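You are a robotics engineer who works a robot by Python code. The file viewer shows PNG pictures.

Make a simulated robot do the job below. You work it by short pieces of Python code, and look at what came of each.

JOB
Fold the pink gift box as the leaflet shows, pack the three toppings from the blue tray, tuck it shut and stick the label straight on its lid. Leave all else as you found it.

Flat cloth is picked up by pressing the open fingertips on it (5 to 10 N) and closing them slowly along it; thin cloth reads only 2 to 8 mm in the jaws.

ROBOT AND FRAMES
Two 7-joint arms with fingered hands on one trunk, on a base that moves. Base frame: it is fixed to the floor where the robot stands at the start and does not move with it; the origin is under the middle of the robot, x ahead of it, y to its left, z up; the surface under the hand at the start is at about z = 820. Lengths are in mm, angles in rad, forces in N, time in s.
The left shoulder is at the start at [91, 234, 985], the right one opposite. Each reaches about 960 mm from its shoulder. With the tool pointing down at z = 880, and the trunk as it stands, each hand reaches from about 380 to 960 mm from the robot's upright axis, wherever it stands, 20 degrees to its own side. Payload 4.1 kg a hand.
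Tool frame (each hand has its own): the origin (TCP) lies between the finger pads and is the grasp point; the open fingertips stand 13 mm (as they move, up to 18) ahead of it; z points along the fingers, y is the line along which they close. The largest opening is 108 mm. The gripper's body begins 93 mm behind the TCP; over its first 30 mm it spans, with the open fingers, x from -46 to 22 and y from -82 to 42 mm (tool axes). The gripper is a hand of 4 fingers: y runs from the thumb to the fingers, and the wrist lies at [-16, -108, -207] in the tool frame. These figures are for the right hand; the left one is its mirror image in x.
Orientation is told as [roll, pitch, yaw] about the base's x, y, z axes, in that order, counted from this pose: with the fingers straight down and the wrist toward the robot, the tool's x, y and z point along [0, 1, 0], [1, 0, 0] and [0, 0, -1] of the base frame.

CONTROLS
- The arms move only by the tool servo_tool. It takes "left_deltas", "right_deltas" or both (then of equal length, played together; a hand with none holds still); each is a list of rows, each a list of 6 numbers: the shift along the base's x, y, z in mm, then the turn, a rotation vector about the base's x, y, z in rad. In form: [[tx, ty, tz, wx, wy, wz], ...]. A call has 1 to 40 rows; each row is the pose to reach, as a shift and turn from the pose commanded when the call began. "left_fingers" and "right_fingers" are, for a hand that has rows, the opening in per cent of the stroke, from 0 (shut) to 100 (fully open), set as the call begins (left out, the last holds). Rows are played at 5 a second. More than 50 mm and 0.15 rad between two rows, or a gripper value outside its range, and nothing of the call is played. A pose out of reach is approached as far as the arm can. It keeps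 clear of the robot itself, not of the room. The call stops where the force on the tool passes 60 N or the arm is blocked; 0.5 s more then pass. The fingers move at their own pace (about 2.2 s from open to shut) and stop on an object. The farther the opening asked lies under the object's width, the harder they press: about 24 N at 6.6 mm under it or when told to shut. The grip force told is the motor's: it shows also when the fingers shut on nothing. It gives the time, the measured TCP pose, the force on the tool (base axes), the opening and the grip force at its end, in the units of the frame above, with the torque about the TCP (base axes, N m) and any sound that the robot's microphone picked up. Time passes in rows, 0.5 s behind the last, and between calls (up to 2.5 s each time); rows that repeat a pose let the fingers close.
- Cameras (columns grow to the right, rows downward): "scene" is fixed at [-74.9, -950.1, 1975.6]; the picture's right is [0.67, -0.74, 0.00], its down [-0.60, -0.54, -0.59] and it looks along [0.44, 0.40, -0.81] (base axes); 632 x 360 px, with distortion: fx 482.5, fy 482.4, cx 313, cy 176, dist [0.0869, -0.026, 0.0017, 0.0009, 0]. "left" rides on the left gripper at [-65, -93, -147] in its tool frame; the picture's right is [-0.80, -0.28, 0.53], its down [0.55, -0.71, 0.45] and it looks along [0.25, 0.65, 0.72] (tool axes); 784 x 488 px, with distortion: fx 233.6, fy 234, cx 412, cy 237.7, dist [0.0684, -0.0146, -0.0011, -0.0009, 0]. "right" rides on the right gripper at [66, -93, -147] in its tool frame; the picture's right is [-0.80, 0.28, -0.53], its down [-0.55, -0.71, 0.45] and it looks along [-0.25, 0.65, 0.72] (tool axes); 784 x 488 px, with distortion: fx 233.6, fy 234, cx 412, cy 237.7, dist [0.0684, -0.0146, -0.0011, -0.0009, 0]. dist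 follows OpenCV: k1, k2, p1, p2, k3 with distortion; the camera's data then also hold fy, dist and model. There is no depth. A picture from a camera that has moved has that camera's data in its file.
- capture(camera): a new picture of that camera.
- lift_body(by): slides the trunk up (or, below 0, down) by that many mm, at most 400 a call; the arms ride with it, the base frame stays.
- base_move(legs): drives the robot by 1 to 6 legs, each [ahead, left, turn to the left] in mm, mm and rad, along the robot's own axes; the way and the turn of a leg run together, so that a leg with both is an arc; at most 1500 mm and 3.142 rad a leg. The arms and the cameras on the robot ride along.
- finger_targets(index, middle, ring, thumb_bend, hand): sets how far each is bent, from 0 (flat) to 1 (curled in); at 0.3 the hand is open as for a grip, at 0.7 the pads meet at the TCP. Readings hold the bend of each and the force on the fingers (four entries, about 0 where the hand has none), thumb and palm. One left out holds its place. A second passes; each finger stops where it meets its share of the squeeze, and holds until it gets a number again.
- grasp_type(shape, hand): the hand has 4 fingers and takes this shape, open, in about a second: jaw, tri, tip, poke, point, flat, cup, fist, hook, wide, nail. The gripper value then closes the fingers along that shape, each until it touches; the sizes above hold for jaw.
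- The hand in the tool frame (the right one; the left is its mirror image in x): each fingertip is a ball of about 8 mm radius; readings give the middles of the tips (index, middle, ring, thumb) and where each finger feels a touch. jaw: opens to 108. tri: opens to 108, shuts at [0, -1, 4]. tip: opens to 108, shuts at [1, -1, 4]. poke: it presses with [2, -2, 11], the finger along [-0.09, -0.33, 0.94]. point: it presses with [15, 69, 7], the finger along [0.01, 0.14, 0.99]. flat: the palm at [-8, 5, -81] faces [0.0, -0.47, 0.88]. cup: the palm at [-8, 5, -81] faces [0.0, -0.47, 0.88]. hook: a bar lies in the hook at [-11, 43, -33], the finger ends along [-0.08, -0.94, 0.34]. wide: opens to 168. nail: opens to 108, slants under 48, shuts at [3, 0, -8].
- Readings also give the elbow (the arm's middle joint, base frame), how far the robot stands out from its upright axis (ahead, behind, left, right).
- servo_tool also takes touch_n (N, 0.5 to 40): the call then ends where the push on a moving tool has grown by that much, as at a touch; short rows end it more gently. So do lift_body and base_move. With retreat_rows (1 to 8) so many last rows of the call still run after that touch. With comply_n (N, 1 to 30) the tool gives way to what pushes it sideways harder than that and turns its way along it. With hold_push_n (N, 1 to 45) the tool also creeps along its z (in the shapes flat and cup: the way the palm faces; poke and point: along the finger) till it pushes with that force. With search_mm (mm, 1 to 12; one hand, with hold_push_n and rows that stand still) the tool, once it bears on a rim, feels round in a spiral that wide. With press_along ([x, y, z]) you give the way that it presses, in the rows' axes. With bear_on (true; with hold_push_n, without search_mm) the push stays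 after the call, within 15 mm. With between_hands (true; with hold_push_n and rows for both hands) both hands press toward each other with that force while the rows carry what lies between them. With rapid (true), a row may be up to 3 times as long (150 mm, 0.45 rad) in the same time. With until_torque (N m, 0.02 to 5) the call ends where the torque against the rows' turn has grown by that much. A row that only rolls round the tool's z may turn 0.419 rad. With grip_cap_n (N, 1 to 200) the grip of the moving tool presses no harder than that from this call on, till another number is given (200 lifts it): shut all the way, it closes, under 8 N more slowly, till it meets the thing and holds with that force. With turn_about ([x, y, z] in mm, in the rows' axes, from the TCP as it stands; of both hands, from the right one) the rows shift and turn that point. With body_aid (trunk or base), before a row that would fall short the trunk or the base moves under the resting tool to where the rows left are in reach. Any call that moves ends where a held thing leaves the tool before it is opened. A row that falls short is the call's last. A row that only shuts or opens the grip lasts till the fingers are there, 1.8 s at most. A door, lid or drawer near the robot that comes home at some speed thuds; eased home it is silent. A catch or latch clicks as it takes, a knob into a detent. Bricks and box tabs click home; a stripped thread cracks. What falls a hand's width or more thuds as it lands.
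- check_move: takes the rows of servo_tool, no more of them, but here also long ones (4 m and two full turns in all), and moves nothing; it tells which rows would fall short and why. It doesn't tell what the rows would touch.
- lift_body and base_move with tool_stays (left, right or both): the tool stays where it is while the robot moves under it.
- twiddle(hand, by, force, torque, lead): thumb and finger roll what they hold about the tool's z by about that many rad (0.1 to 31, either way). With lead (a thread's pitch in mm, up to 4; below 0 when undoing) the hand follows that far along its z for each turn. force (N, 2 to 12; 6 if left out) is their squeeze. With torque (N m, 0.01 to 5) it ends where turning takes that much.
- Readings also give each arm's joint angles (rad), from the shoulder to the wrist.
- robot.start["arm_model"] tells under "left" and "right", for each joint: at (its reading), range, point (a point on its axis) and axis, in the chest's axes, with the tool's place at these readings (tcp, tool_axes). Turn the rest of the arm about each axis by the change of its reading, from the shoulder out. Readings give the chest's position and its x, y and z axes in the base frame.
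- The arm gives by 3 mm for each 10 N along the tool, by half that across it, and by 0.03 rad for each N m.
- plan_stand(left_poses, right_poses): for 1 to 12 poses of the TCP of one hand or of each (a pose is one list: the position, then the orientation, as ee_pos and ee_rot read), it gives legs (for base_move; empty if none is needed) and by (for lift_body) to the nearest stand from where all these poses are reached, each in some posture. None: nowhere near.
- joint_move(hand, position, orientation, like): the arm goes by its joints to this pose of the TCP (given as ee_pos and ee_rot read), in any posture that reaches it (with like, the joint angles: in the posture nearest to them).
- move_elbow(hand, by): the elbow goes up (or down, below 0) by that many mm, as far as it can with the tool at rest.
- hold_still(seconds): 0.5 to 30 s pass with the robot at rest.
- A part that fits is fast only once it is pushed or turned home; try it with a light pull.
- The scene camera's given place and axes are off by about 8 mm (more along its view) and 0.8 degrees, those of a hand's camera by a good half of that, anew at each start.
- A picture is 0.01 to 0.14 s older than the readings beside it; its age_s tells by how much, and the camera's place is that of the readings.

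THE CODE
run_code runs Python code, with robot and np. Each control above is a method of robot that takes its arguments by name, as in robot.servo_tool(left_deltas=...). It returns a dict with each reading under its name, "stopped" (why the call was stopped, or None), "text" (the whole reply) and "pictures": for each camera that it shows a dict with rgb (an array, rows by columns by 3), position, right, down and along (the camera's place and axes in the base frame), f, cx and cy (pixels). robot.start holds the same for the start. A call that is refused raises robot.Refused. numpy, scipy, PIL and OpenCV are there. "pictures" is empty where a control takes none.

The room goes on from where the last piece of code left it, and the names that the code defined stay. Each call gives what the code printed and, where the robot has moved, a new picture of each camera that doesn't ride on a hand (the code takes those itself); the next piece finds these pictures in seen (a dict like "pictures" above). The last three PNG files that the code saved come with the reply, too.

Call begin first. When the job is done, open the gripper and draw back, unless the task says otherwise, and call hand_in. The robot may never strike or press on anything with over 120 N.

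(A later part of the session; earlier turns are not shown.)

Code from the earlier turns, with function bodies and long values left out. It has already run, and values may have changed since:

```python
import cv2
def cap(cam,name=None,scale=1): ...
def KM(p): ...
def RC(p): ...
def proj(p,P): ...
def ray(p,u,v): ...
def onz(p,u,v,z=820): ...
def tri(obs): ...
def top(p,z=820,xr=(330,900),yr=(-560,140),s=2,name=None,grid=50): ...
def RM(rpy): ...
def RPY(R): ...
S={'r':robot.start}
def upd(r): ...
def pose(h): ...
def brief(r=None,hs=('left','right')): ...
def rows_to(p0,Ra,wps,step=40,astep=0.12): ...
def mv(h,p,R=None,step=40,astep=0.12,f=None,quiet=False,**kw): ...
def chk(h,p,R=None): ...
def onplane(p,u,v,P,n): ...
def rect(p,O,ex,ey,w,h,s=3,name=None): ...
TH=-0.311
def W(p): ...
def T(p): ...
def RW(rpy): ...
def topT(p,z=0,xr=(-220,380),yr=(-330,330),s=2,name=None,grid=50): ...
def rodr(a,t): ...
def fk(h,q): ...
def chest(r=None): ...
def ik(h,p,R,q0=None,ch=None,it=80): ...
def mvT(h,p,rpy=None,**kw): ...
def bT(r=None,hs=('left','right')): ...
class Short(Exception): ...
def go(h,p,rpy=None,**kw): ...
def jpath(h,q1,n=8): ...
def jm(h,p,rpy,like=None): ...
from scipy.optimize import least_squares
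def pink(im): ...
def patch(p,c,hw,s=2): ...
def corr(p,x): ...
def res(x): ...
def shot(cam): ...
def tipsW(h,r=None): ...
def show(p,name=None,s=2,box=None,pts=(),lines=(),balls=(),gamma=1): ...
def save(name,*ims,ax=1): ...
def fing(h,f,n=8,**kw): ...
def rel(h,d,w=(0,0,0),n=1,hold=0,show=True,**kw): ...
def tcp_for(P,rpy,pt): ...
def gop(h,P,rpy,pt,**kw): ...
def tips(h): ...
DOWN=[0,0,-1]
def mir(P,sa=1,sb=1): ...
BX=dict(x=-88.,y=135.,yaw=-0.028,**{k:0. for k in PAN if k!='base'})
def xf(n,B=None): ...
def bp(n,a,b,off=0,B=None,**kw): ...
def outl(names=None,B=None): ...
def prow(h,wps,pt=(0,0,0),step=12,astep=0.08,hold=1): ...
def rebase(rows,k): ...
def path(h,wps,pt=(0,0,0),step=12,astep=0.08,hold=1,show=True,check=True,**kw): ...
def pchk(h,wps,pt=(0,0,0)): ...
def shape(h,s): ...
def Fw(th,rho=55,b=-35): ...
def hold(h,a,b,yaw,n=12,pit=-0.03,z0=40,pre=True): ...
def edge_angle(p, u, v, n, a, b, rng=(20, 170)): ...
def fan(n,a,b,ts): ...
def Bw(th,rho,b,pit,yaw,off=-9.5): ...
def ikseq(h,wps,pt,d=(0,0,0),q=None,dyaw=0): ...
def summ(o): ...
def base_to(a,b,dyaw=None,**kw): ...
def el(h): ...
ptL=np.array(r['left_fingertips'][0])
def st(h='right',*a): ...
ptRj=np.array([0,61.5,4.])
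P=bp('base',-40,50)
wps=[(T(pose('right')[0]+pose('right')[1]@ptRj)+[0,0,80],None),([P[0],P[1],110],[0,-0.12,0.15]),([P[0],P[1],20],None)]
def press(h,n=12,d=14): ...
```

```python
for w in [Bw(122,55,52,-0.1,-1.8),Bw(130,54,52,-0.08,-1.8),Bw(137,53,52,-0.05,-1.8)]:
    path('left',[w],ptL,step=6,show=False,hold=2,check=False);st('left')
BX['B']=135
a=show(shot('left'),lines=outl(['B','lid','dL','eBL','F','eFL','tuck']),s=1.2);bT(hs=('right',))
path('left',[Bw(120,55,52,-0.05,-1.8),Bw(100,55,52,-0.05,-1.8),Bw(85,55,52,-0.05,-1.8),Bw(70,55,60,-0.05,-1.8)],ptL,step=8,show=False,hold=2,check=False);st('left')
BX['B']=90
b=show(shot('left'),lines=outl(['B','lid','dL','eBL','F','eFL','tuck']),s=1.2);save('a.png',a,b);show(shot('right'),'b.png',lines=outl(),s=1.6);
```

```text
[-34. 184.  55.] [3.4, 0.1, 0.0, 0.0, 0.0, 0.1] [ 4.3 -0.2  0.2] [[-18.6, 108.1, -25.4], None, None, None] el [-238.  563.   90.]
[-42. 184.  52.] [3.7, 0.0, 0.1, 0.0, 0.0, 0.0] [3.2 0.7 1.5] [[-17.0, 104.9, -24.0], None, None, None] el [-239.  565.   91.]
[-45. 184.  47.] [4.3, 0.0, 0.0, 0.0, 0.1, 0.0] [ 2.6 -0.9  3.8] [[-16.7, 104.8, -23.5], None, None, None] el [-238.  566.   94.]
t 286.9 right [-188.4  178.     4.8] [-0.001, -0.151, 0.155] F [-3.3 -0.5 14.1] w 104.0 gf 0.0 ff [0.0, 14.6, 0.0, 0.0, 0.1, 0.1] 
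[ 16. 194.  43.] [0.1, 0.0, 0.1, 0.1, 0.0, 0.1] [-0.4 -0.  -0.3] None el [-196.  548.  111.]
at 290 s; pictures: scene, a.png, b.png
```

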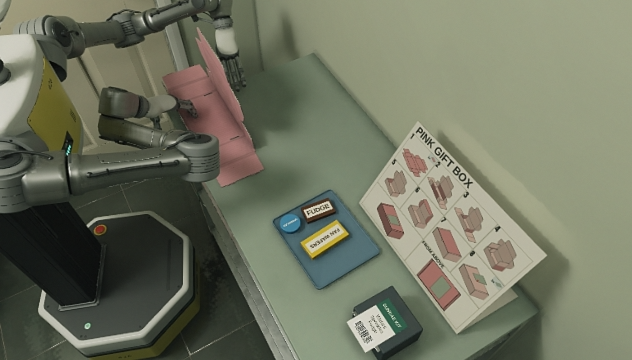

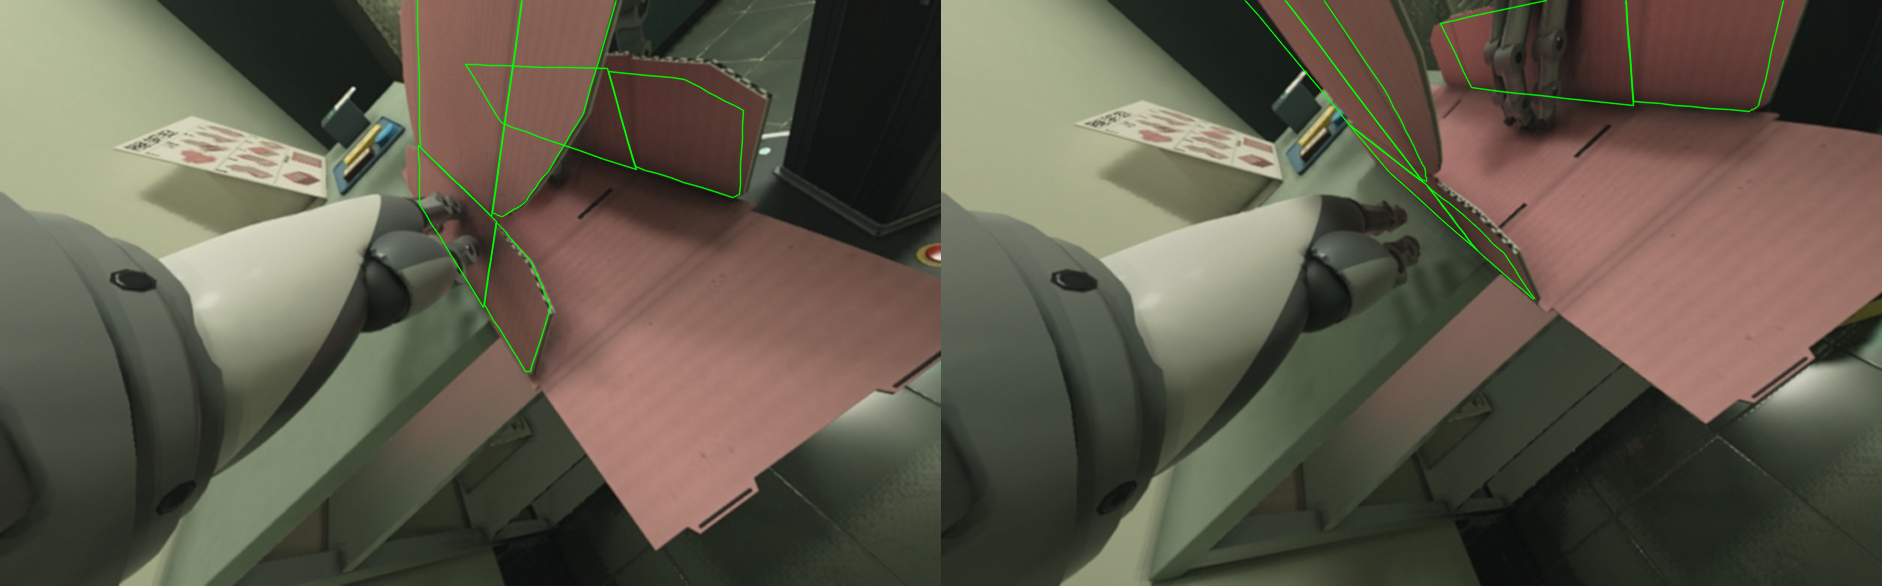

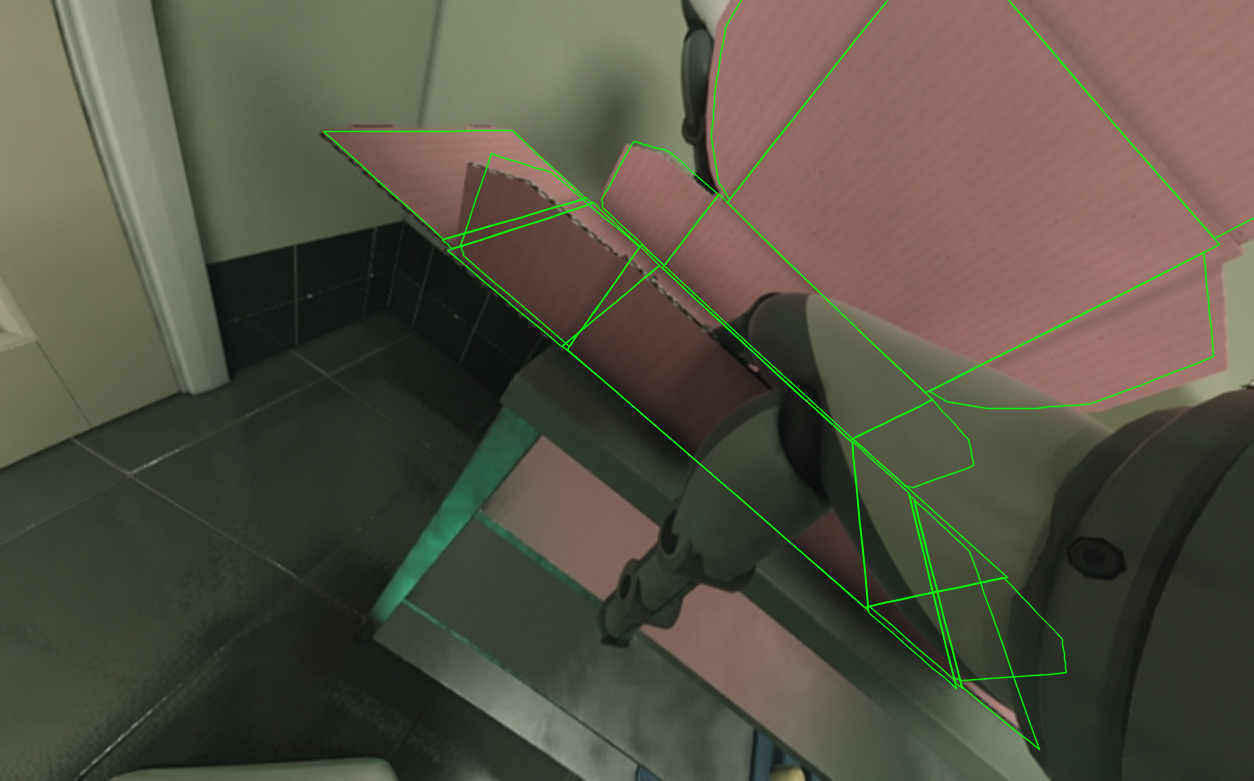

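```python
def fit(obs,keys,B=None,apply=True):
    B0=dict(B or BX)
    def f(x):
        Bn=dict(B0,**dict(zip(keys,x)));return np.concatenate([proj(p,W(bp(n,a,b,0,Bn)))-np.array([u,v])/s for p,s,n,a,b,u,v in obs])
    so=least_squares(f,[B0[k] for k in keys],x_scale=[0.01 if k=='yaw' else 1 for k in keys])
    print(dict(zip(keys,so.x.round(3).tolist())),'res',so.fun.round(1))
    if apply: BX.update(dict(zip(keys,so.x)))
p1=shot('left');q1=shot('right')
fit([(q1,1.6,'eFL',-129,181.5,468,163)],['F'])
upd(robot.hold_still(seconds=20))
p2=shot('left');q2=shot('right')
f=lambda a,b:np.stack([a['rgb'][...,0],b['rgb'][...,0],b['rgb'][...,0]],-1)
save('a.png',cv2.resize(f(p1,p2)[0:300,300:784],None,fx=2,fy=2),cv2.resize(f(q1,q2)[0:300,280:784],None,fx=2,fy=2))
```

```text
{'F': 78.272} res [-1.  -3.2]
at 310 s; pictures: scene, a.png
```

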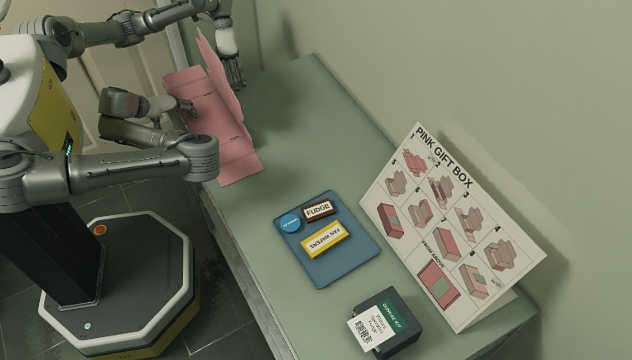

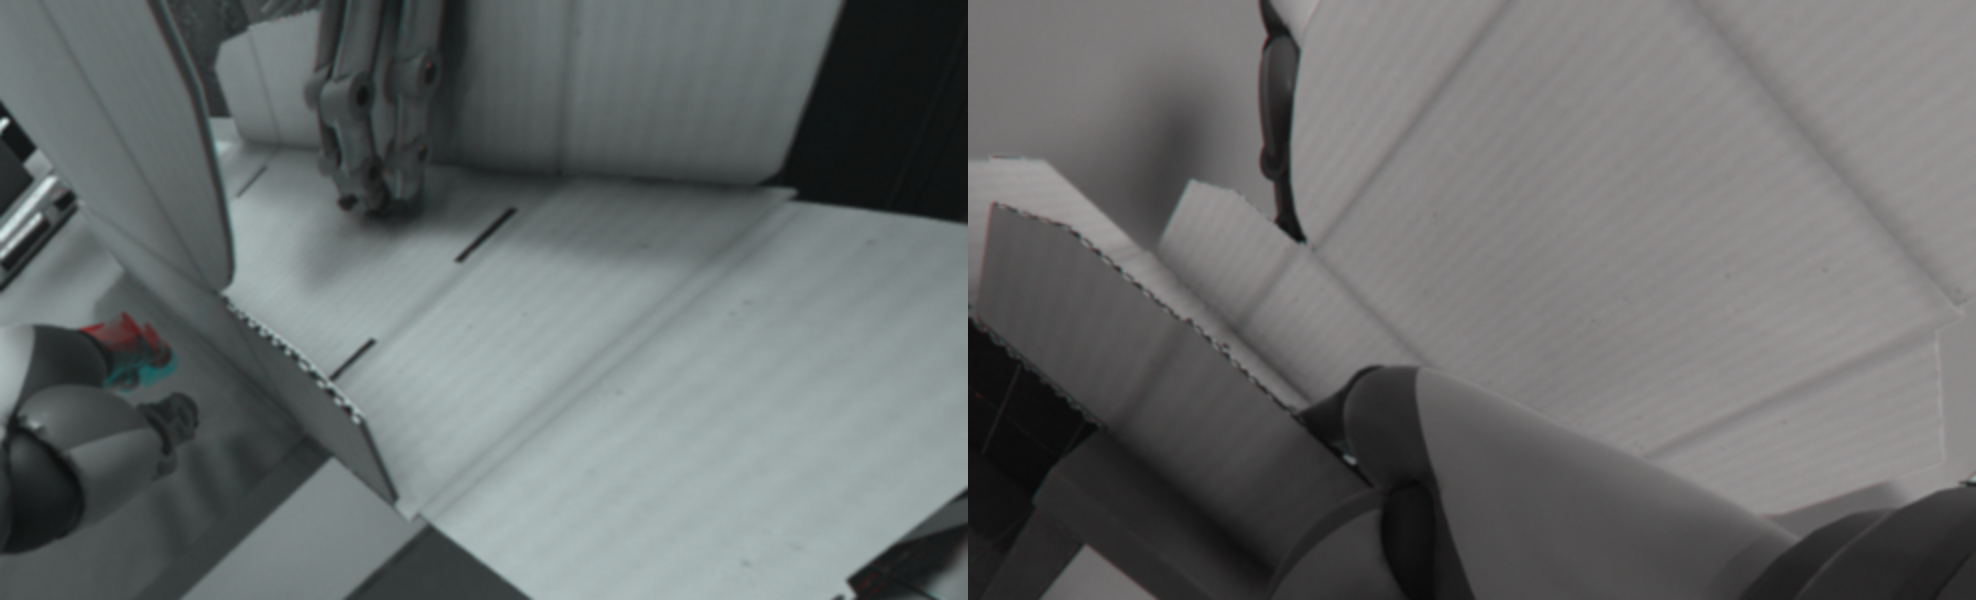

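```python
path('left',[([40,240,70],[0,-0.05,-1.8]),([30,340,90],[0,-0.1,-1.65]),([-70,350,110],[0,-0.1,-1.57])],ptL,step=25)
Pt=T(pose('right')[0]+pose('right')[1]@ptRj)
path('right',[(Pt+[8,0,20],None),(Pt+[12,0,100],None)],ptRj,step=12)
p=shot('left');q=shot('right')
BX['F']=90;BX['B']=92
show(p,'a.png',lines=outl(),s=2);show(q,'b.png',lines=outl(),s=1.6);
```

```text
t 312.9 left [-58.6 449.6  73.1] [0.002, -0.096, -1.571] F [ 0.6 -1.2  0.4] w 0.0 gf 0.2 ff [0.0, 0.0, 0.0, 0.1, 0.0, 0.0] 
t 315.3 right [-176.4  179.    98.7] [-0.001, -0.118, 0.158] F [-0.5  0.2 -0.1] w 103.6 gf 0.1 ff [0.0, 0.0, 0.0, 0.0, 0.1, 0.0]
at 315 s; pictures: scene, a.png, b.png
```

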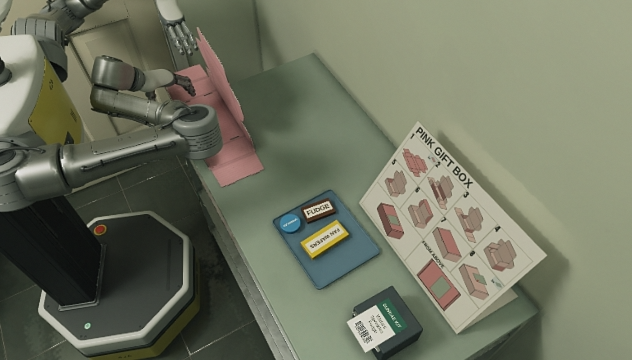

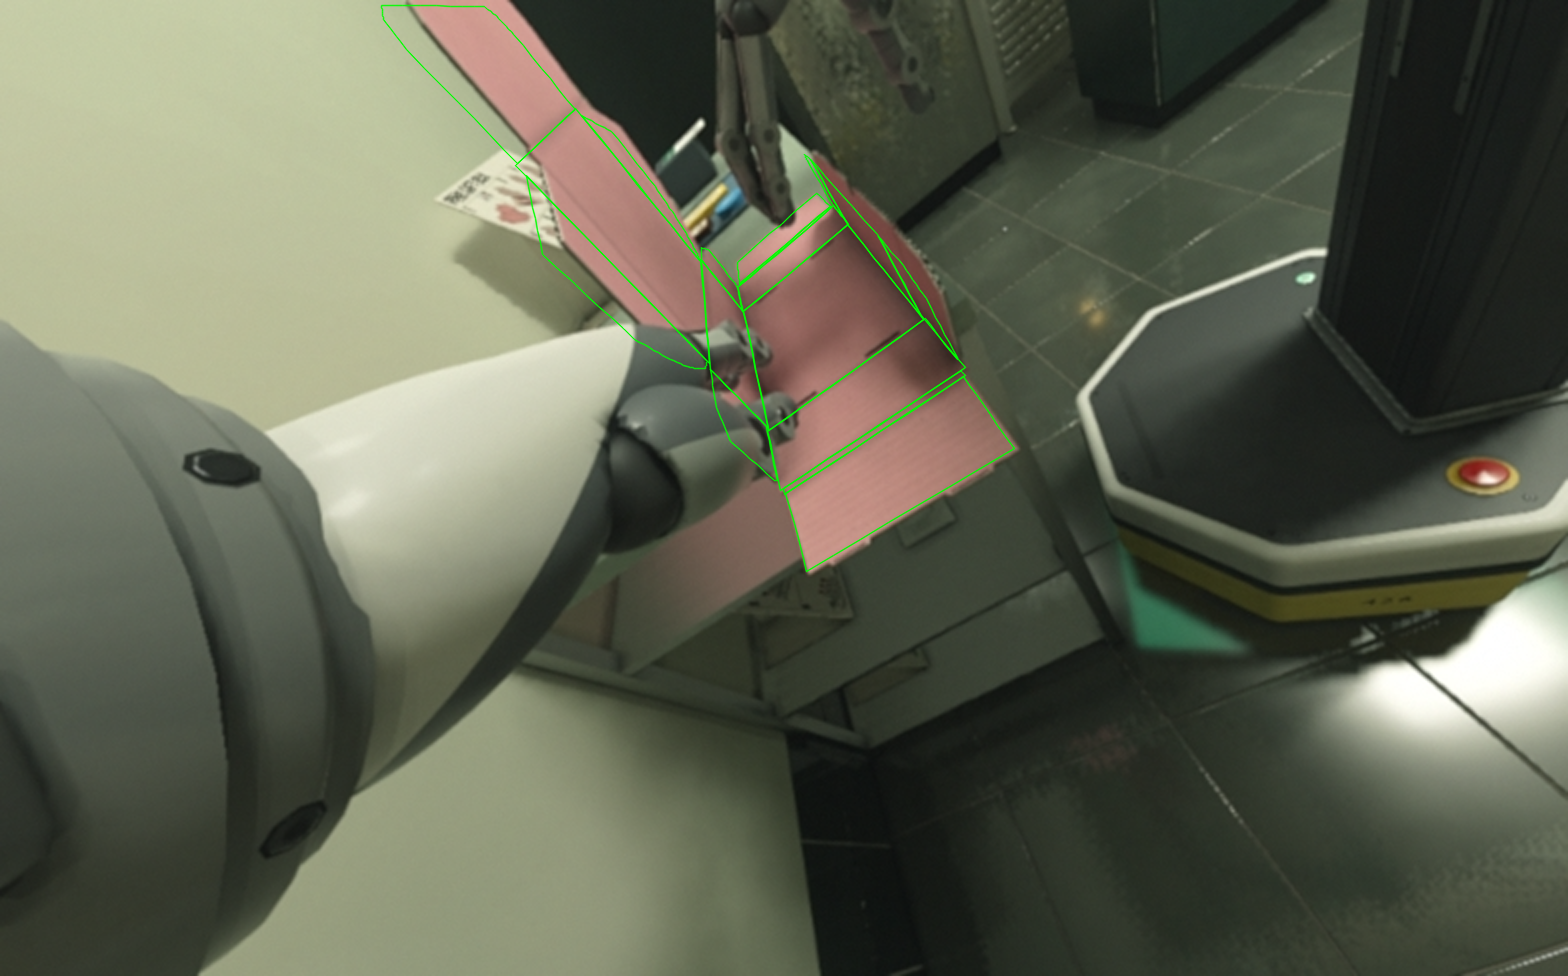

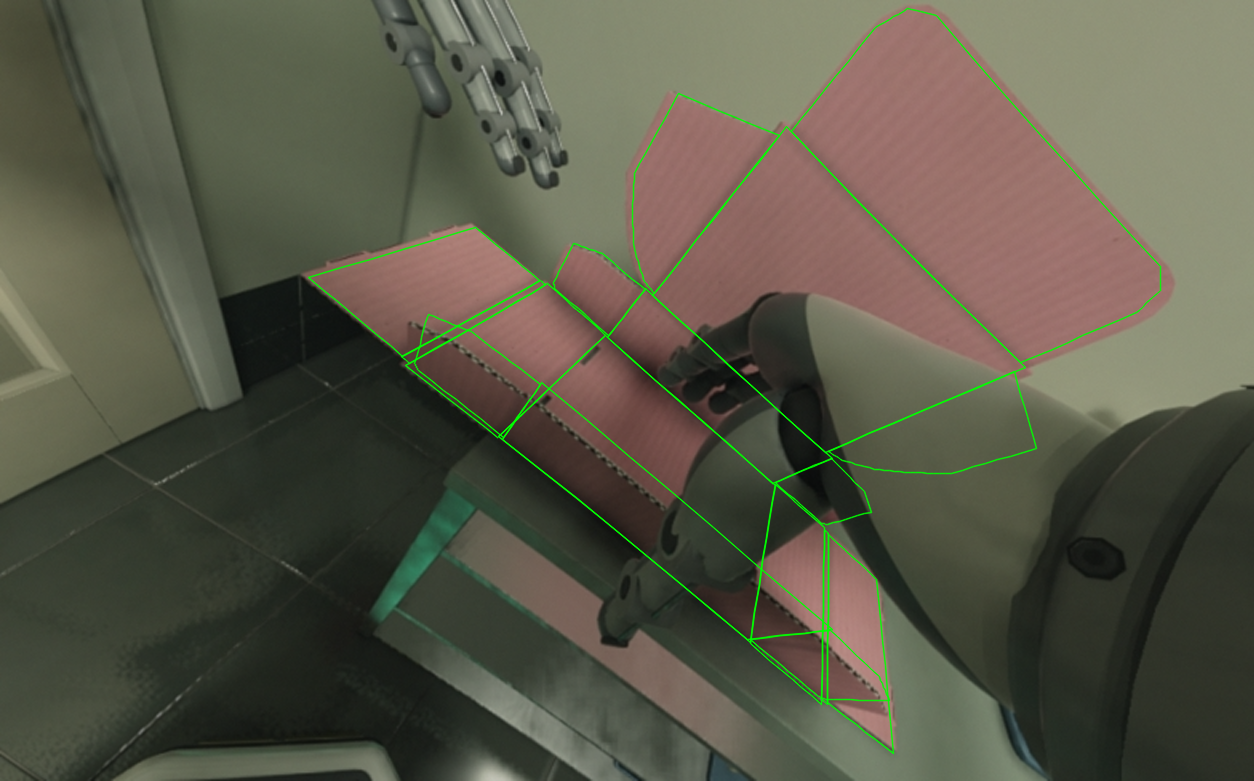

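```python
BX['F']=79;BX['B']=95
print(el('left'),el('right'))
base_to(-630,100,-0.25,tool_stays='both')
r=upd(robot.lift_body(by=80,tool_stays='both'));print(T(chest()[0]),el('left'),el('right'),r['stopped'])
P=bp('base',-12,-20)
path('right',[([-130,150,125],[0,-0.05,0.5]),([P[0],P[1],125],[0,-0.03,1.4]),([P[0],P[1],90],None)],step=25,astep=0.1)
ptL=shape('left','point')[0];r=upd(robot.hold_still(seconds=1));ptL=np.array(r['left_fingertips'][0]);print(r['left_fingertips'])
def FwL(th,rho=50,b=35): return (bp('F',-74-rho,b,-9.5,F=th),[0,-0.35,-0.6])
pchk('left',[([-200,330,120],[0,-0.35,-1.0]),([-205,175,100],[0,-0.35,-0.6]),FwL(65),FwL(90),FwL(130)],ptL)
```

```text
[-361.  655.  150.] [-194. -183.  315.]
t 318.5 left [-58.6 450.7  71.7] [0.004, -0.1, -1.57] F [ 0.1  0.  -1.2] w 0.0 gf 0.0 ff [0.0, 0.0, 0.0, 0.1, 0.0, 0.1] 
t 318.5 right [-176.8  176.3   99.2] [0.0, -0.119, 0.151] F [ 0.3 -0.3  0.2] w 103.6 gf 0.1 ff [0.0, 0.1, 0.0, 0.1, 0.1, 0.0] 
base [-630.32  101.9 ] -0.25599999999999995
[-626.35  103.28  397.8 ] [-381.  627.  207.] [-225. -187.  350.] None
t 324.8 right [-103.   114.3   90.1] [0.006, -0.03, 1.402] F [-0.3  0.1 -0.9] w 103.6 gf 0.0 ff [0.0, 0.0, 0.0, 0.1, 0.0, 0.0] 
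[[-15.1, 67.9, 0.0], [11.6, -7.9, -60.2], [27.2, -9.8, -68.5], [-11.2, 33.8, -29.8]]
left hand would fall short: row 6, 7, 8, 9, 10, 11, 12, 13, 14 (row 6: joint 3, 4, 5 at its end (1 is at the shoulder); short by 4.0 mm and 0.0 rad; another posture of the arm reaches the last pose; with body_aid the robot looks for a place from which the rows are in reach)
left fingertips at the last pose, as now bent (base frame): [[452.0, 49.0, 866.0], [416.0, 138.0, 898.0], [426.0, 151.0, 904.0], [430.0, 85.0, 883.0]]
at 327 s; pictures: scene
```

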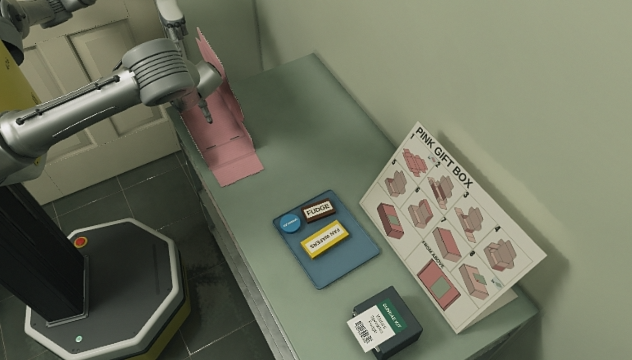

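```python
def Ew(n,ph,rho=50,z=38,pit=-0.55,off=-9.5):
    s=1 if n[2]=='L' else -1;fr=n[1]=='F'
    B=dict(BX,**{n:ph});P=bp(n,(-1 if fr else 1)*(74+z-1.5),s*(112+rho),off,B)
    yaw=np.interp(ph,[0,130],[-0.8,-1.6]) if fr else np.interp(ph,[0,60,90,130],[-1.8,-1.55,-1.35,-1.1])
    return (P,[0,pit,s*yaw+BX['yaw']])
def FwL(th,rho=50,b=35): return (bp('F',-74-rho,b,-9.5,F=th),[0,-0.25,-0.9])
print(S['r']['left_joint angles'],S['r']['right_joint angles'])
ptRp=ptL*[-1,1,1]
c0=T(chest()[0]);hd0=S['r']['robot x, y, heading'][2]-TH
qR=np.array([0.8,0.5,-0.9,2.0,0.9,-1.2,0.2])
for pos,dy in [((-650,90,430),0),((-680,110,430),0),((-650,60,400),0),((-680,60,380),-0.1)]:
    d=np.array(pos)-c0;k=dict(d=d,dyaw=dy-hd0)
    print(pos,dy)
    print('  L front',summ(ikseq('left',[FwL(65),FwL(130)],ptL,q=qR,**k)))
    print('  L ears ',summ(ikseq('left',[Ew('eFL',t) for t in(0,60,130)]+[Ew('eBL',t) for t in(130,90,60,0,-15)],ptL,q=qR,**k)))
    print('  R ears ',summ(ikseq('right',[Ew('eFR',t) for t in(0,60,130)]+[Ew('eBR',t) for t in(130,90,60,0,-15)],ptRp,q=qR,**k)))
    print('  holds  ',summ(ikseq('right',[([-100,115,z],[0,0,1.4]) for z in(120,13)],(0,0,0),q=qR,**k)),'|',summ(ikseq('left',[([-100,155,z],[0,0,-1.4]) for z in(120,13)],(0,0,0),q=qR,**k)))
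```

```text
[0.033, 1.025, 0.229, 1.833, 1.756, -1.59, -1.061] [1.911, 0.386, -2.168, 1.874, 1.236, 0.033, 0.503]
(-650, 90, 430) 0
  L front err 0.000 elbow [-536.  608.  175.][-488.  615.  181.] q4 2.26..2.38 q6 -0.80
  L ears  err 0.156 elbow [-594.  441.  249.][-251.  674.  371.] q4 0.43..2.15 q6 -0.04
  R ears  err 0.021 elbow [-628. -473.  157.][-227. -229.  381.] q4 0.39..2.22 q6 -0.32
  holds   err 0.001 elbow [-295. -288.  201.][-263. -278.  249.] q4 1.83..1.98 q6 -1.21 | err 0.000 elbow [-326.  525.  212.][-299.  539.  261.] q4 1.91..2.05 q6 -1.20
(-680, 110, 430) 0
  L front err 0.000 elbow [-533.  608.  164.][-487.  616.  173.] q4 2.19..2.31 q6 -0.84
  L ears  err 0.221 elbow [-602.  445.  231.][-278.  679.  374.] q4 0.38..2.12 q6 -0.12
  R ears  err 0.112 elbow [-632. -446.  167.][-263. -217.  382.] q4 0.56..2.17 q6 -0.29
  holds   err 0.001 elbow [-317. -275.  213.][-290. -263.  261.] q4 1.75..1.90 q6 -1.19 | err 0.001 elbow [-333.  519.  216.][-308.  533.  265.] q4 1.79..1.94 q6 -1.19
(-650, 60, 400) 0
  L front err 0.000 elbow [-541.  603.  177.][-493.  611.  180.] q4 2.32..2.44 q6 -0.79
  L ears  err 0.149 elbow [-585.  427.  234.][-248.  666.  361.] q4 0.44..2.20 q6 0.05
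  R ears  err 0.001 elbow [-618. -498.  113.][-208. -275.  382.] q4 0.63..2.30 q6 -0.45
  holds   err 0.001 elbow [-278. -292.  181.][-245. -287.  231.] q4 1.84..1.97 q6 -1.26 | err 0.001 elbow [-332.  519.  199.][-305.  531.  251.] q4 1.97..2.09 q6 -1.23
(-680, 60, 380) -0.1
  L front err 0.001 elbow [-534.  610.  184.][-487.  619.  189.] q4 2.33..2.45 q6 -0.76
  L ears  err 0.162 elbow [-587.  420.  217.][-255.  664.  345.] q4 0.40..2.20 q6 0.07
  R ears  err 0.078 elbow [-620. -491.   82.][-266. -234.  389.] q4 0.13..2.26 q6 -1.71
  holds   err 0.001 elbow [-305. -276.  187.][-278. -270.  239.] q4 1.67..1.78 q6 -1.25 | err 0.001 elbow [-332.  519.  197.][-308.  529.  249.] q4 1.98..2.08 q6 -1.23
at 327 s; pictures: none, as the robot has not moved
```

```python
def Ew(n,ph,rho=50,z=38,pit=-0.25,off=-9.5):
    s=1 if n[2]=='L' else -1;fr=n[1]=='F'
    B=dict(BX,**{n:ph});P=bp(n,(-1 if fr else 1)*(74+z-1.5),s*(112+rho),off,B)
    yaw=np.interp(ph,[0,130],[-0.9,-1.6]) if fr else np.interp(ph,[0,45,90,130],[-1.65,-1.35,-1.0,-0.7])
    return (P,[0,pit,s*yaw+BX['yaw']])
r=upd(robot.move_elbow(hand='right',by=-120));print(el('right'),r['right_joint angles'])
base_to(-645,75,0,tool_stays='both');print(el('left'),el('right'),S['r']['left_joint angles'],S['r']['right_joint angles'])
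pchk('left',[([-200,330,120],[0,-0.25,-1.1]),([-205,175,100],[0,-0.25,-0.9]),FwL(65),FwL(90),FwL(130)],ptL)
pchk('left',[Ew('eFL',t) for t in(0,60,130)]+[Ew('eBL',t) for t in(130,90,60,0,-15)],ptL)
```

```text
[-237. -225.  516.] [1.864, 0.408, -2.197, 1.798, 0.555, 0.089, 1.124]
t 332.8 left [-57.1 450.9  72.9] [0.001, -0.1, -1.565] F [-0.  -0.9  0.1] w 0.0 gf 0.0 ff [0.1, 0.0, 0.0, 0.0, 0.0, 0.0] 
t 332.8 right [-103.5  117.6   88. ] [0.004, -0.033, 1.406] F [-0.9 -0.7 -0.3] w 103.6 gf 0.1 ff [0.1, 0.0, 0.1, 0.0, 0.0, 0.0] 
base [-644.77   75.62] 0.0010000000000000009
[-387.  589.  202.] [-190. -254.  508.] [0.499, 0.869, -0.12, 1.595, 1.667, -1.686, -1.122] [1.765, 0.688, -2.176, 1.953, 0.515, -0.073, 1.131]
every row is in reach
left fingertips at the last pose, as now bent (base frame): [[452.0, 49.0, 866.0], [445.0, 141.0, 906.0], [459.0, 151.0, 912.0], [442.0, 88.0, 886.0]]
every row is in reach
left fingertips at the last pose, as now bent (base frame): [[627.0, 118.0, 860.0], [687.0, 188.0, 900.0], [703.0, 185.0, 906.0], [647.0, 153.0, 880.0]]
at 333 s; pictures: scene
```

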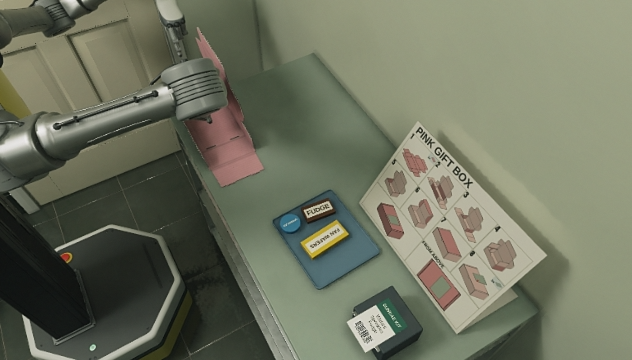

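```python
path('right',[([-115,110,150],None),([-110,-60,170],[0,0,1.2]),([-60,-200,190],[0,0,1.0])],step=30);print(el('right'),S['r']['right_joint angles'])
q,e_,pts=ik('right',W([-60,-200,190]),RW([0,0,1.0]),q0=[0.7,0.8,-0.4,2.0,1.0,-1.3,0.2]);print(q,e_);jpath('right',q,6)
```

```text
t 337.0 right [ -58.7 -199.6  192.8] [-0.002, -0.001, 1.001] F [ 0.5 -0.8 -0.3] w 103.6 gf 0.1 ff [0.0, 0.0, 0.0, 0.1, 0.0, 0.0] 
[-355. -441.  585.] [2.032, 1.335, -2.555, 1.876, -0.178, 0.349, 1.756]
[ 0.59  1.03 -0.29  2.09  1.43 -1.4  -0.12] 6.457574362187934e-05
0.0 [ -61. -199.  196.] [[-351.0, -438.0, 589.0], [-107.0, -299.0, 402.0]]
0.2 [  24. -105.  229.] [[-312.0, -435.0, 535.0], [-81.0, -229.0, 398.0]]
0.4 [ 69. -74. 250.] [[-292.0, -437.0, 468.0], [-71.0, -188.0, 399.0]]
0.6 [ 70. -93. 239.] [[-295.0, -444.0, 396.0], [-69.0, -186.0, 403.0]]
0.8 [  23. -139.  212.] [[-321.0, -455.0, 324.0], [-78.0, -226.0, 404.0]]
1.0 [ -60. -200.  190.] [[-372.0, -466.0, 259.0], [-105.0, -300.0, 397.0]]
at 337 s; pictures: scene
```

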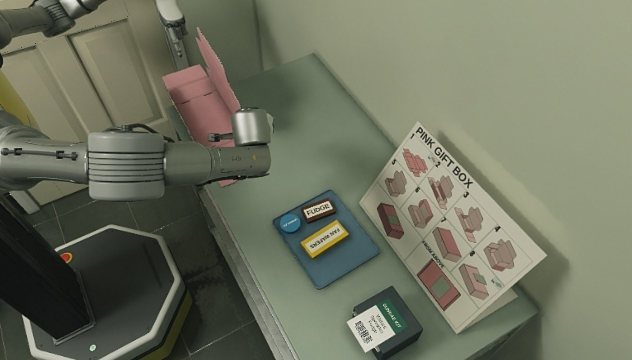

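```python
path('right',[([-50,-300,210],[0,0,1.0])],step=30)
q,e_,pts=ik('right',W([-50,-300,210]),RW([0,0,1.0]),q0=[0.59,1.0,-0.2,2.0,1.4,-1.4,-0.1]);print(q,e_);jpath('right',q,6)
jm('right',[-50,-300,210],[0,0,1.0],q)
P=bp('base',-12,-20)
path('right',[([-110,-200,130],[0,-0.03,1.3]),([P[0],P[1],115],[0,-0.03,1.4]),([P[0],P[1],40],None)],step=25,astep=0.1);print(el('right'),S['r']['right_joint angles'])
hold('right',-12,-20,1.43,n=12,pre=False)
show(shot('left'),'a.png',lines=outl(),s=2);
```

```text
t 338.4 right [ -50.5 -301.   210.2] [-0.002, -0.001, 0.999] F [ 0.3 -0.2 -0.5] w 103.6 gf 0.0 ff [0.0, 0.0, 0.0, 0.1, 0.0, 0.0] 
[ 0.54  1.12 -0.12  1.9   1.59 -1.47 -0.36] 0.0006832882749112992
0.0 [ -53. -300.  213.] [[-400.0, -487.0, 539.0], [-99.0, -400.0, 419.0]]
0.2 [  74. -216.  300.] [[-366.0, -481.0, 504.0], [-64.0, -344.0, 439.0]]
0.4 [ 142. -220.  350.] [[-345.0, -479.0, 455.0], [-47.0, -315.0, 449.0]]
0.6 [ 142. -263.  318.] [[-342.0, -480.0, 398.0], [-45.0, -317.0, 447.0]]
0.8 [  70. -287.  250.] [[-359.0, -483.0, 337.0], [-59.0, -347.0, 435.0]]
1.0 [ -50. -300.  210.] [[-397.0, -488.0, 278.0], [-95.0, -400.0, 417.0]]
t 341.9 right [ -50.2 -301.   210.7] [-0.001, 0.001, 1.0] F [-0.3  0.2 -0.4] w 103.6 gf 0.0 ff [0.0, 0.0, 0.0, 0.0, 0.0, 0.0] 
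[0.534, 1.131, -0.124, 1.92, 1.593, -1.459, -0.354] [-400.69 -492.23  278.2 ]
t 347.0 right [-101.3  117.    39.6] [0.003, -0.031, 1.397] F [-1.   0.4  0. ] w 103.6 gf 0.0 ff [0.0, 0.0, 0.1, 0.0, 0.1, 0.1] 
[-297. -268.  141.] [0.695, 0.421, -0.81, 1.946, 0.981, -1.299, -0.161]
t 351.3 right [-98.5 115.5  13.4] [-0.008, -0.034, 1.404] F [-0.8 -4.1 11.5] w 100.8 gf 0.0 ff [0.1, 7.5, 0.0, 0.0, 4.7, 0.0]
at 351 s; pictures: scene, a.png
```

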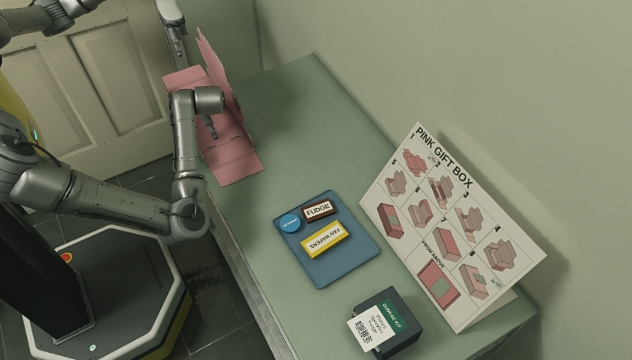

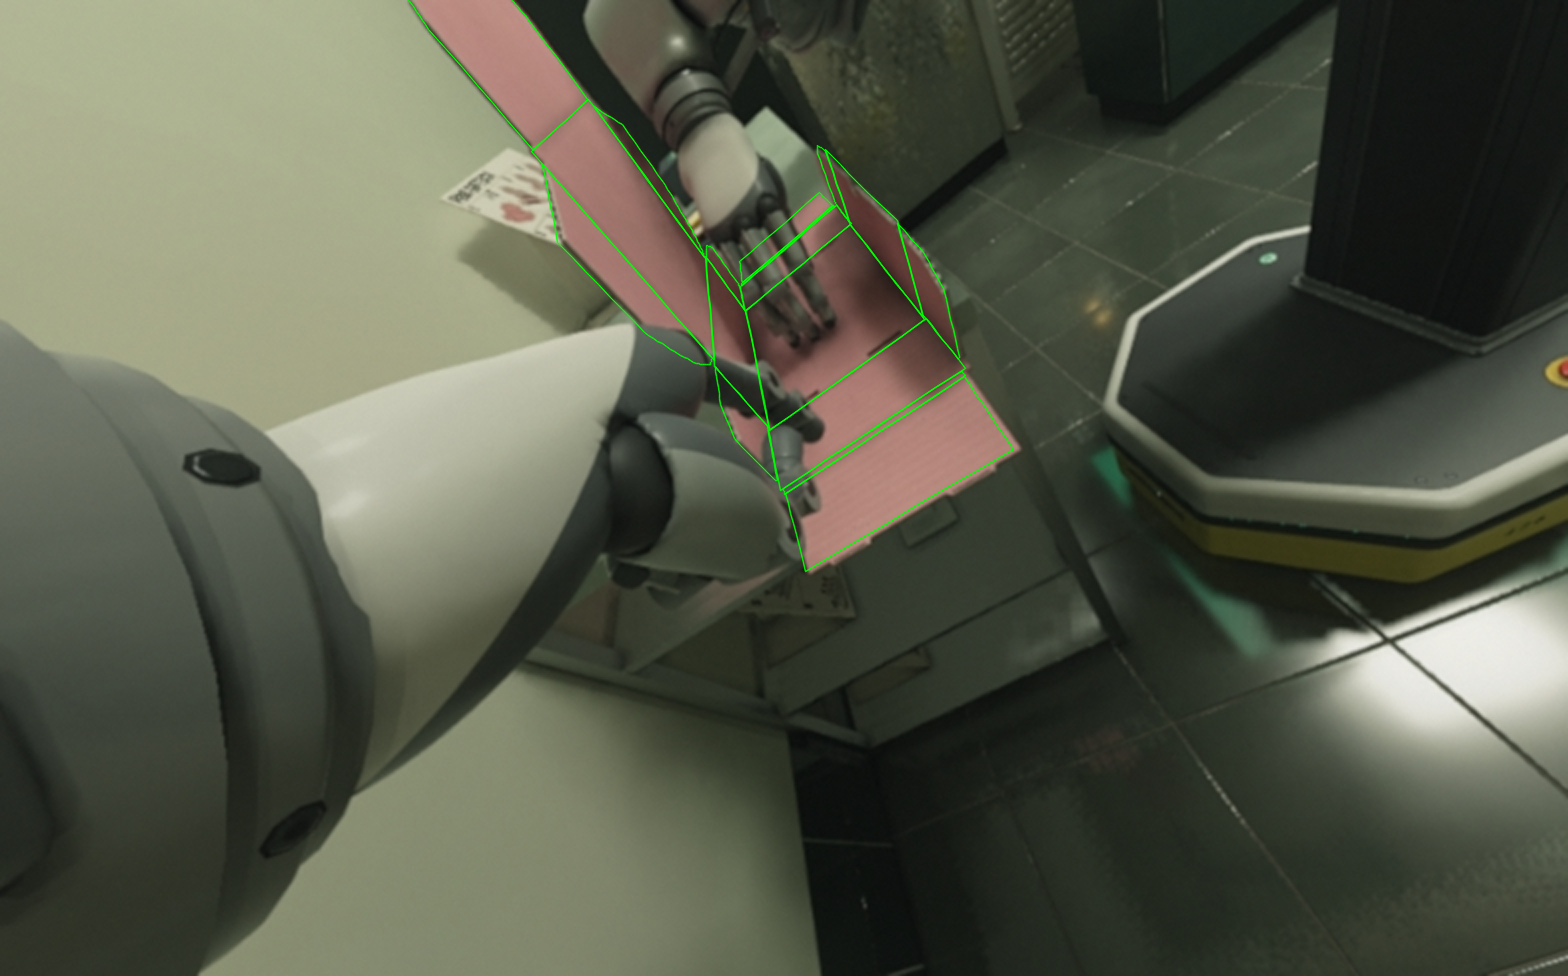

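```python
path('left',[([-200,340,125],[0,-0.25,-1.1]),([-215,200,110],[0,-0.25,-0.9]),FwL(55,b=60)],ptL,step=25);print(el('left'))
def fanF(): return fan('F',(-145.5,-112),(-145.5,112),range(70,141,10))
for t in (75,90,100,112):
    path('left',[FwL(t,b=60)],ptL,step=6,show=False,hold=2,check=False);st('left',t)
a=show(shot('right'),s=2,box=(130,30,560,488),lines=fanF())
path('left',[FwL(t,b=60) for t in (100,90,80,70)],ptL,step=8,show=False,hold=2,check=False)
b=show(shot('right'),s=2,box=(130,30,560,488),lines=fanF());save('a.png',a,b)
```

```text
t 358.2 left [-227.   257.7   18.9] [-0.006, -0.248, -0.898] F [-0.2 -0.9 -0.8] w 0.0 gf 0.0 ff [0.0, 0.0, 0.0, 0.0, 0.0, 0.1] 
[-434.  670.  334.]
75 [-182.  200.   49.] [0.1, 0.0, 0.1, 0.0, 0.0, 0.0] [-0.2  0.7 -0.1] None el [-429.  669.  343.]
90 [-170.  196.   51.] [0.4, 0.1, 0.0, 0.1, 0.0, 0.0] [-0.3  1.  -0.8] [[-11.9, 74.1, 5.6], None, None, None] el [-419.  667.  346.]
100 [-163.  197.   50.] [1.4, 0.0, 0.1, 0.0, 0.1, 0.0] [-0.9 -0.6 -0.5] [[-12.1, 74.1, 6.2], None, None, None] el [-416.  664.  348.]
112 [-149.  198.   52.] [2.3, 0.0, 0.1, 0.0, 0.0, 0.1] [-2.4 -0.3  0.4] [[-11.4, 74.5, 5.9], None, None, None] el [-407.  661.  350.]
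at 365 s; pictures: scene, a.png
```

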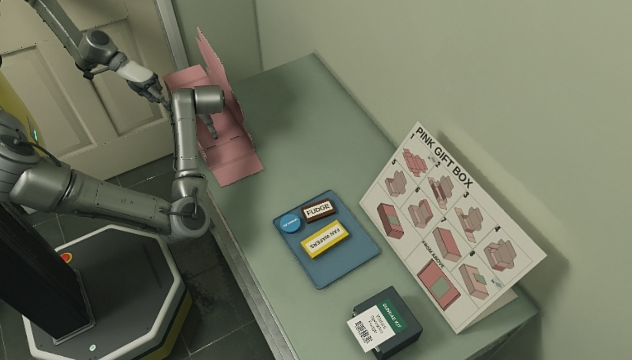

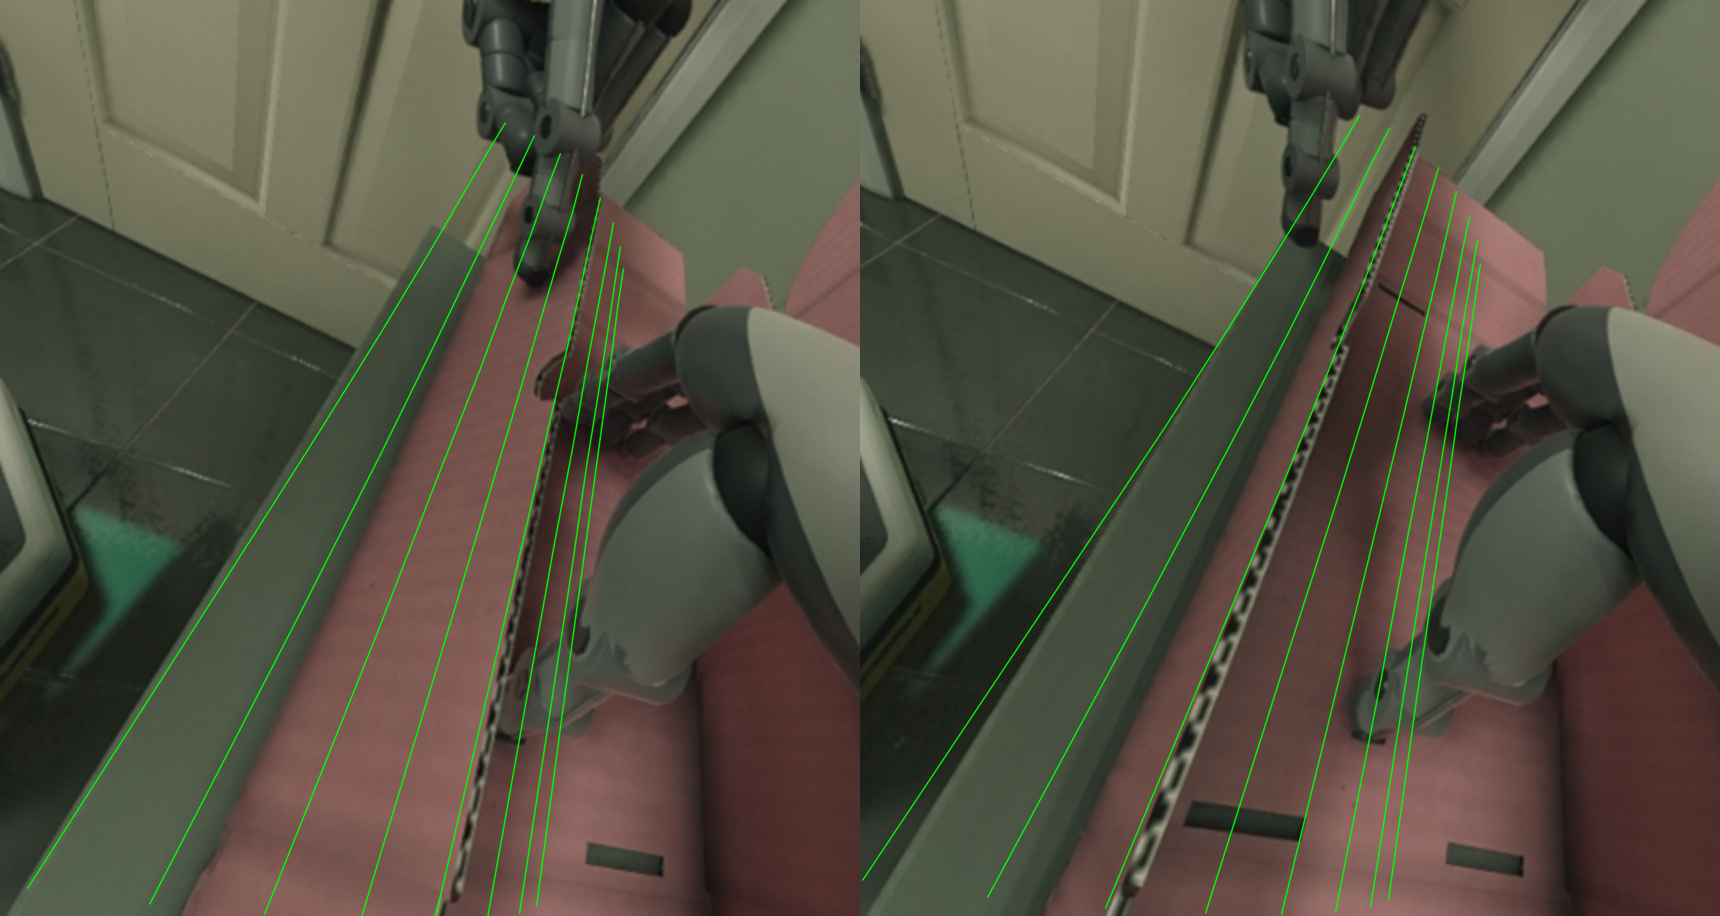

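```python
BX['F']=91
path('left',[([-205,215,50],None)],ptL,show=False)
r=upd(robot.move_elbow(hand='left',by=-150));print(el('left'),r['left_joint angles'])
path('left',[([-205,285,42],None),Ew('eFL',-15)],ptL,step=15,show=False)
for t in (0,20,45,70,90,110,125):
    path('left',[Ew('eFL',t)],ptL,step=6,show=False,hold=1,check=False);st('left',t)
BX['eFL']=125
a=show(shot('right'),s=2.6,box=(200,30,560,330),lines=outl(['eFL','F']))
path('left',[Ew('eFL',t) for t in (110,95,80,65)],ptL,step=8,show=False,hold=2,check=False)
BX['eFL']=85
b=show(shot('right'),s=2.6,box=(200,30,560,330),lines=outl(['eFL','F']));save('a.png',a,b);show(shot('left'),'b.png',lines=outl(),s=1.6);
```

```text
[-566.  647.  208.] [-0.045, 1.101, -0.613, 2.494, 0.614, -0.71, 0.215]
0 [-166.  298.   40.] [0.2, 0.0, 0.1, 0.0, 0.1, 0.0] [-0.4  0.5 -0.2] [[-11.0, 74.6, 5.3], None, None, None] el [-541.  691.  303.]
20 [-148.  300.   37.] [1.0, 0.1, 0.1, 0.1, 0.1, 0.0] [-1.5  0.6  0. ] [[-12.2, 73.9, 6.0], None, None, None] el [-498.  686.  333.]
45 [-127.  291.   39.] [0.8, 0.1, 0.1, 0.1, 0.1, 0.0] [-1.6  1.1  0.4] [[-9.4, 75.5, 4.4], None, None, None] el [-462.  675.  317.]
70 [-114.  276.   37.] [0.7, 0.0, 0.0, 0.0, 0.0, 0.0] [-0.2  1.2 -0.1] [[-10.9, 73.5, 5.8], None, None, None] el [-432.  659.  298.]
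90 [-108.  257.   39.] [0.8, 0.0, 0.1, 0.1, 0.0, 0.0] [-0.6  1.3  0.1] [[-20.5, 73.7, 6.1], None, None, None] el [-405.  645.  284.]
110 [-107.  238.   35.] [1.0, 0.1, 0.0, 0.0, 0.0, 0.0] [-0.9  1.1  0. ] [[-18.7, 74.4, 5.8], None, None, None] el [-383.  625.  270.]
125 [-112.  229.   38.] [1.1, 0.0, 0.1, 0.0, 0.1, 0.0] [1.  1.7 0.2] [[-19.6, 73.2, 6.1], None, None, None] el [-371.  615.  270.]
at 385 s; pictures: scene, a.png, b.png
```

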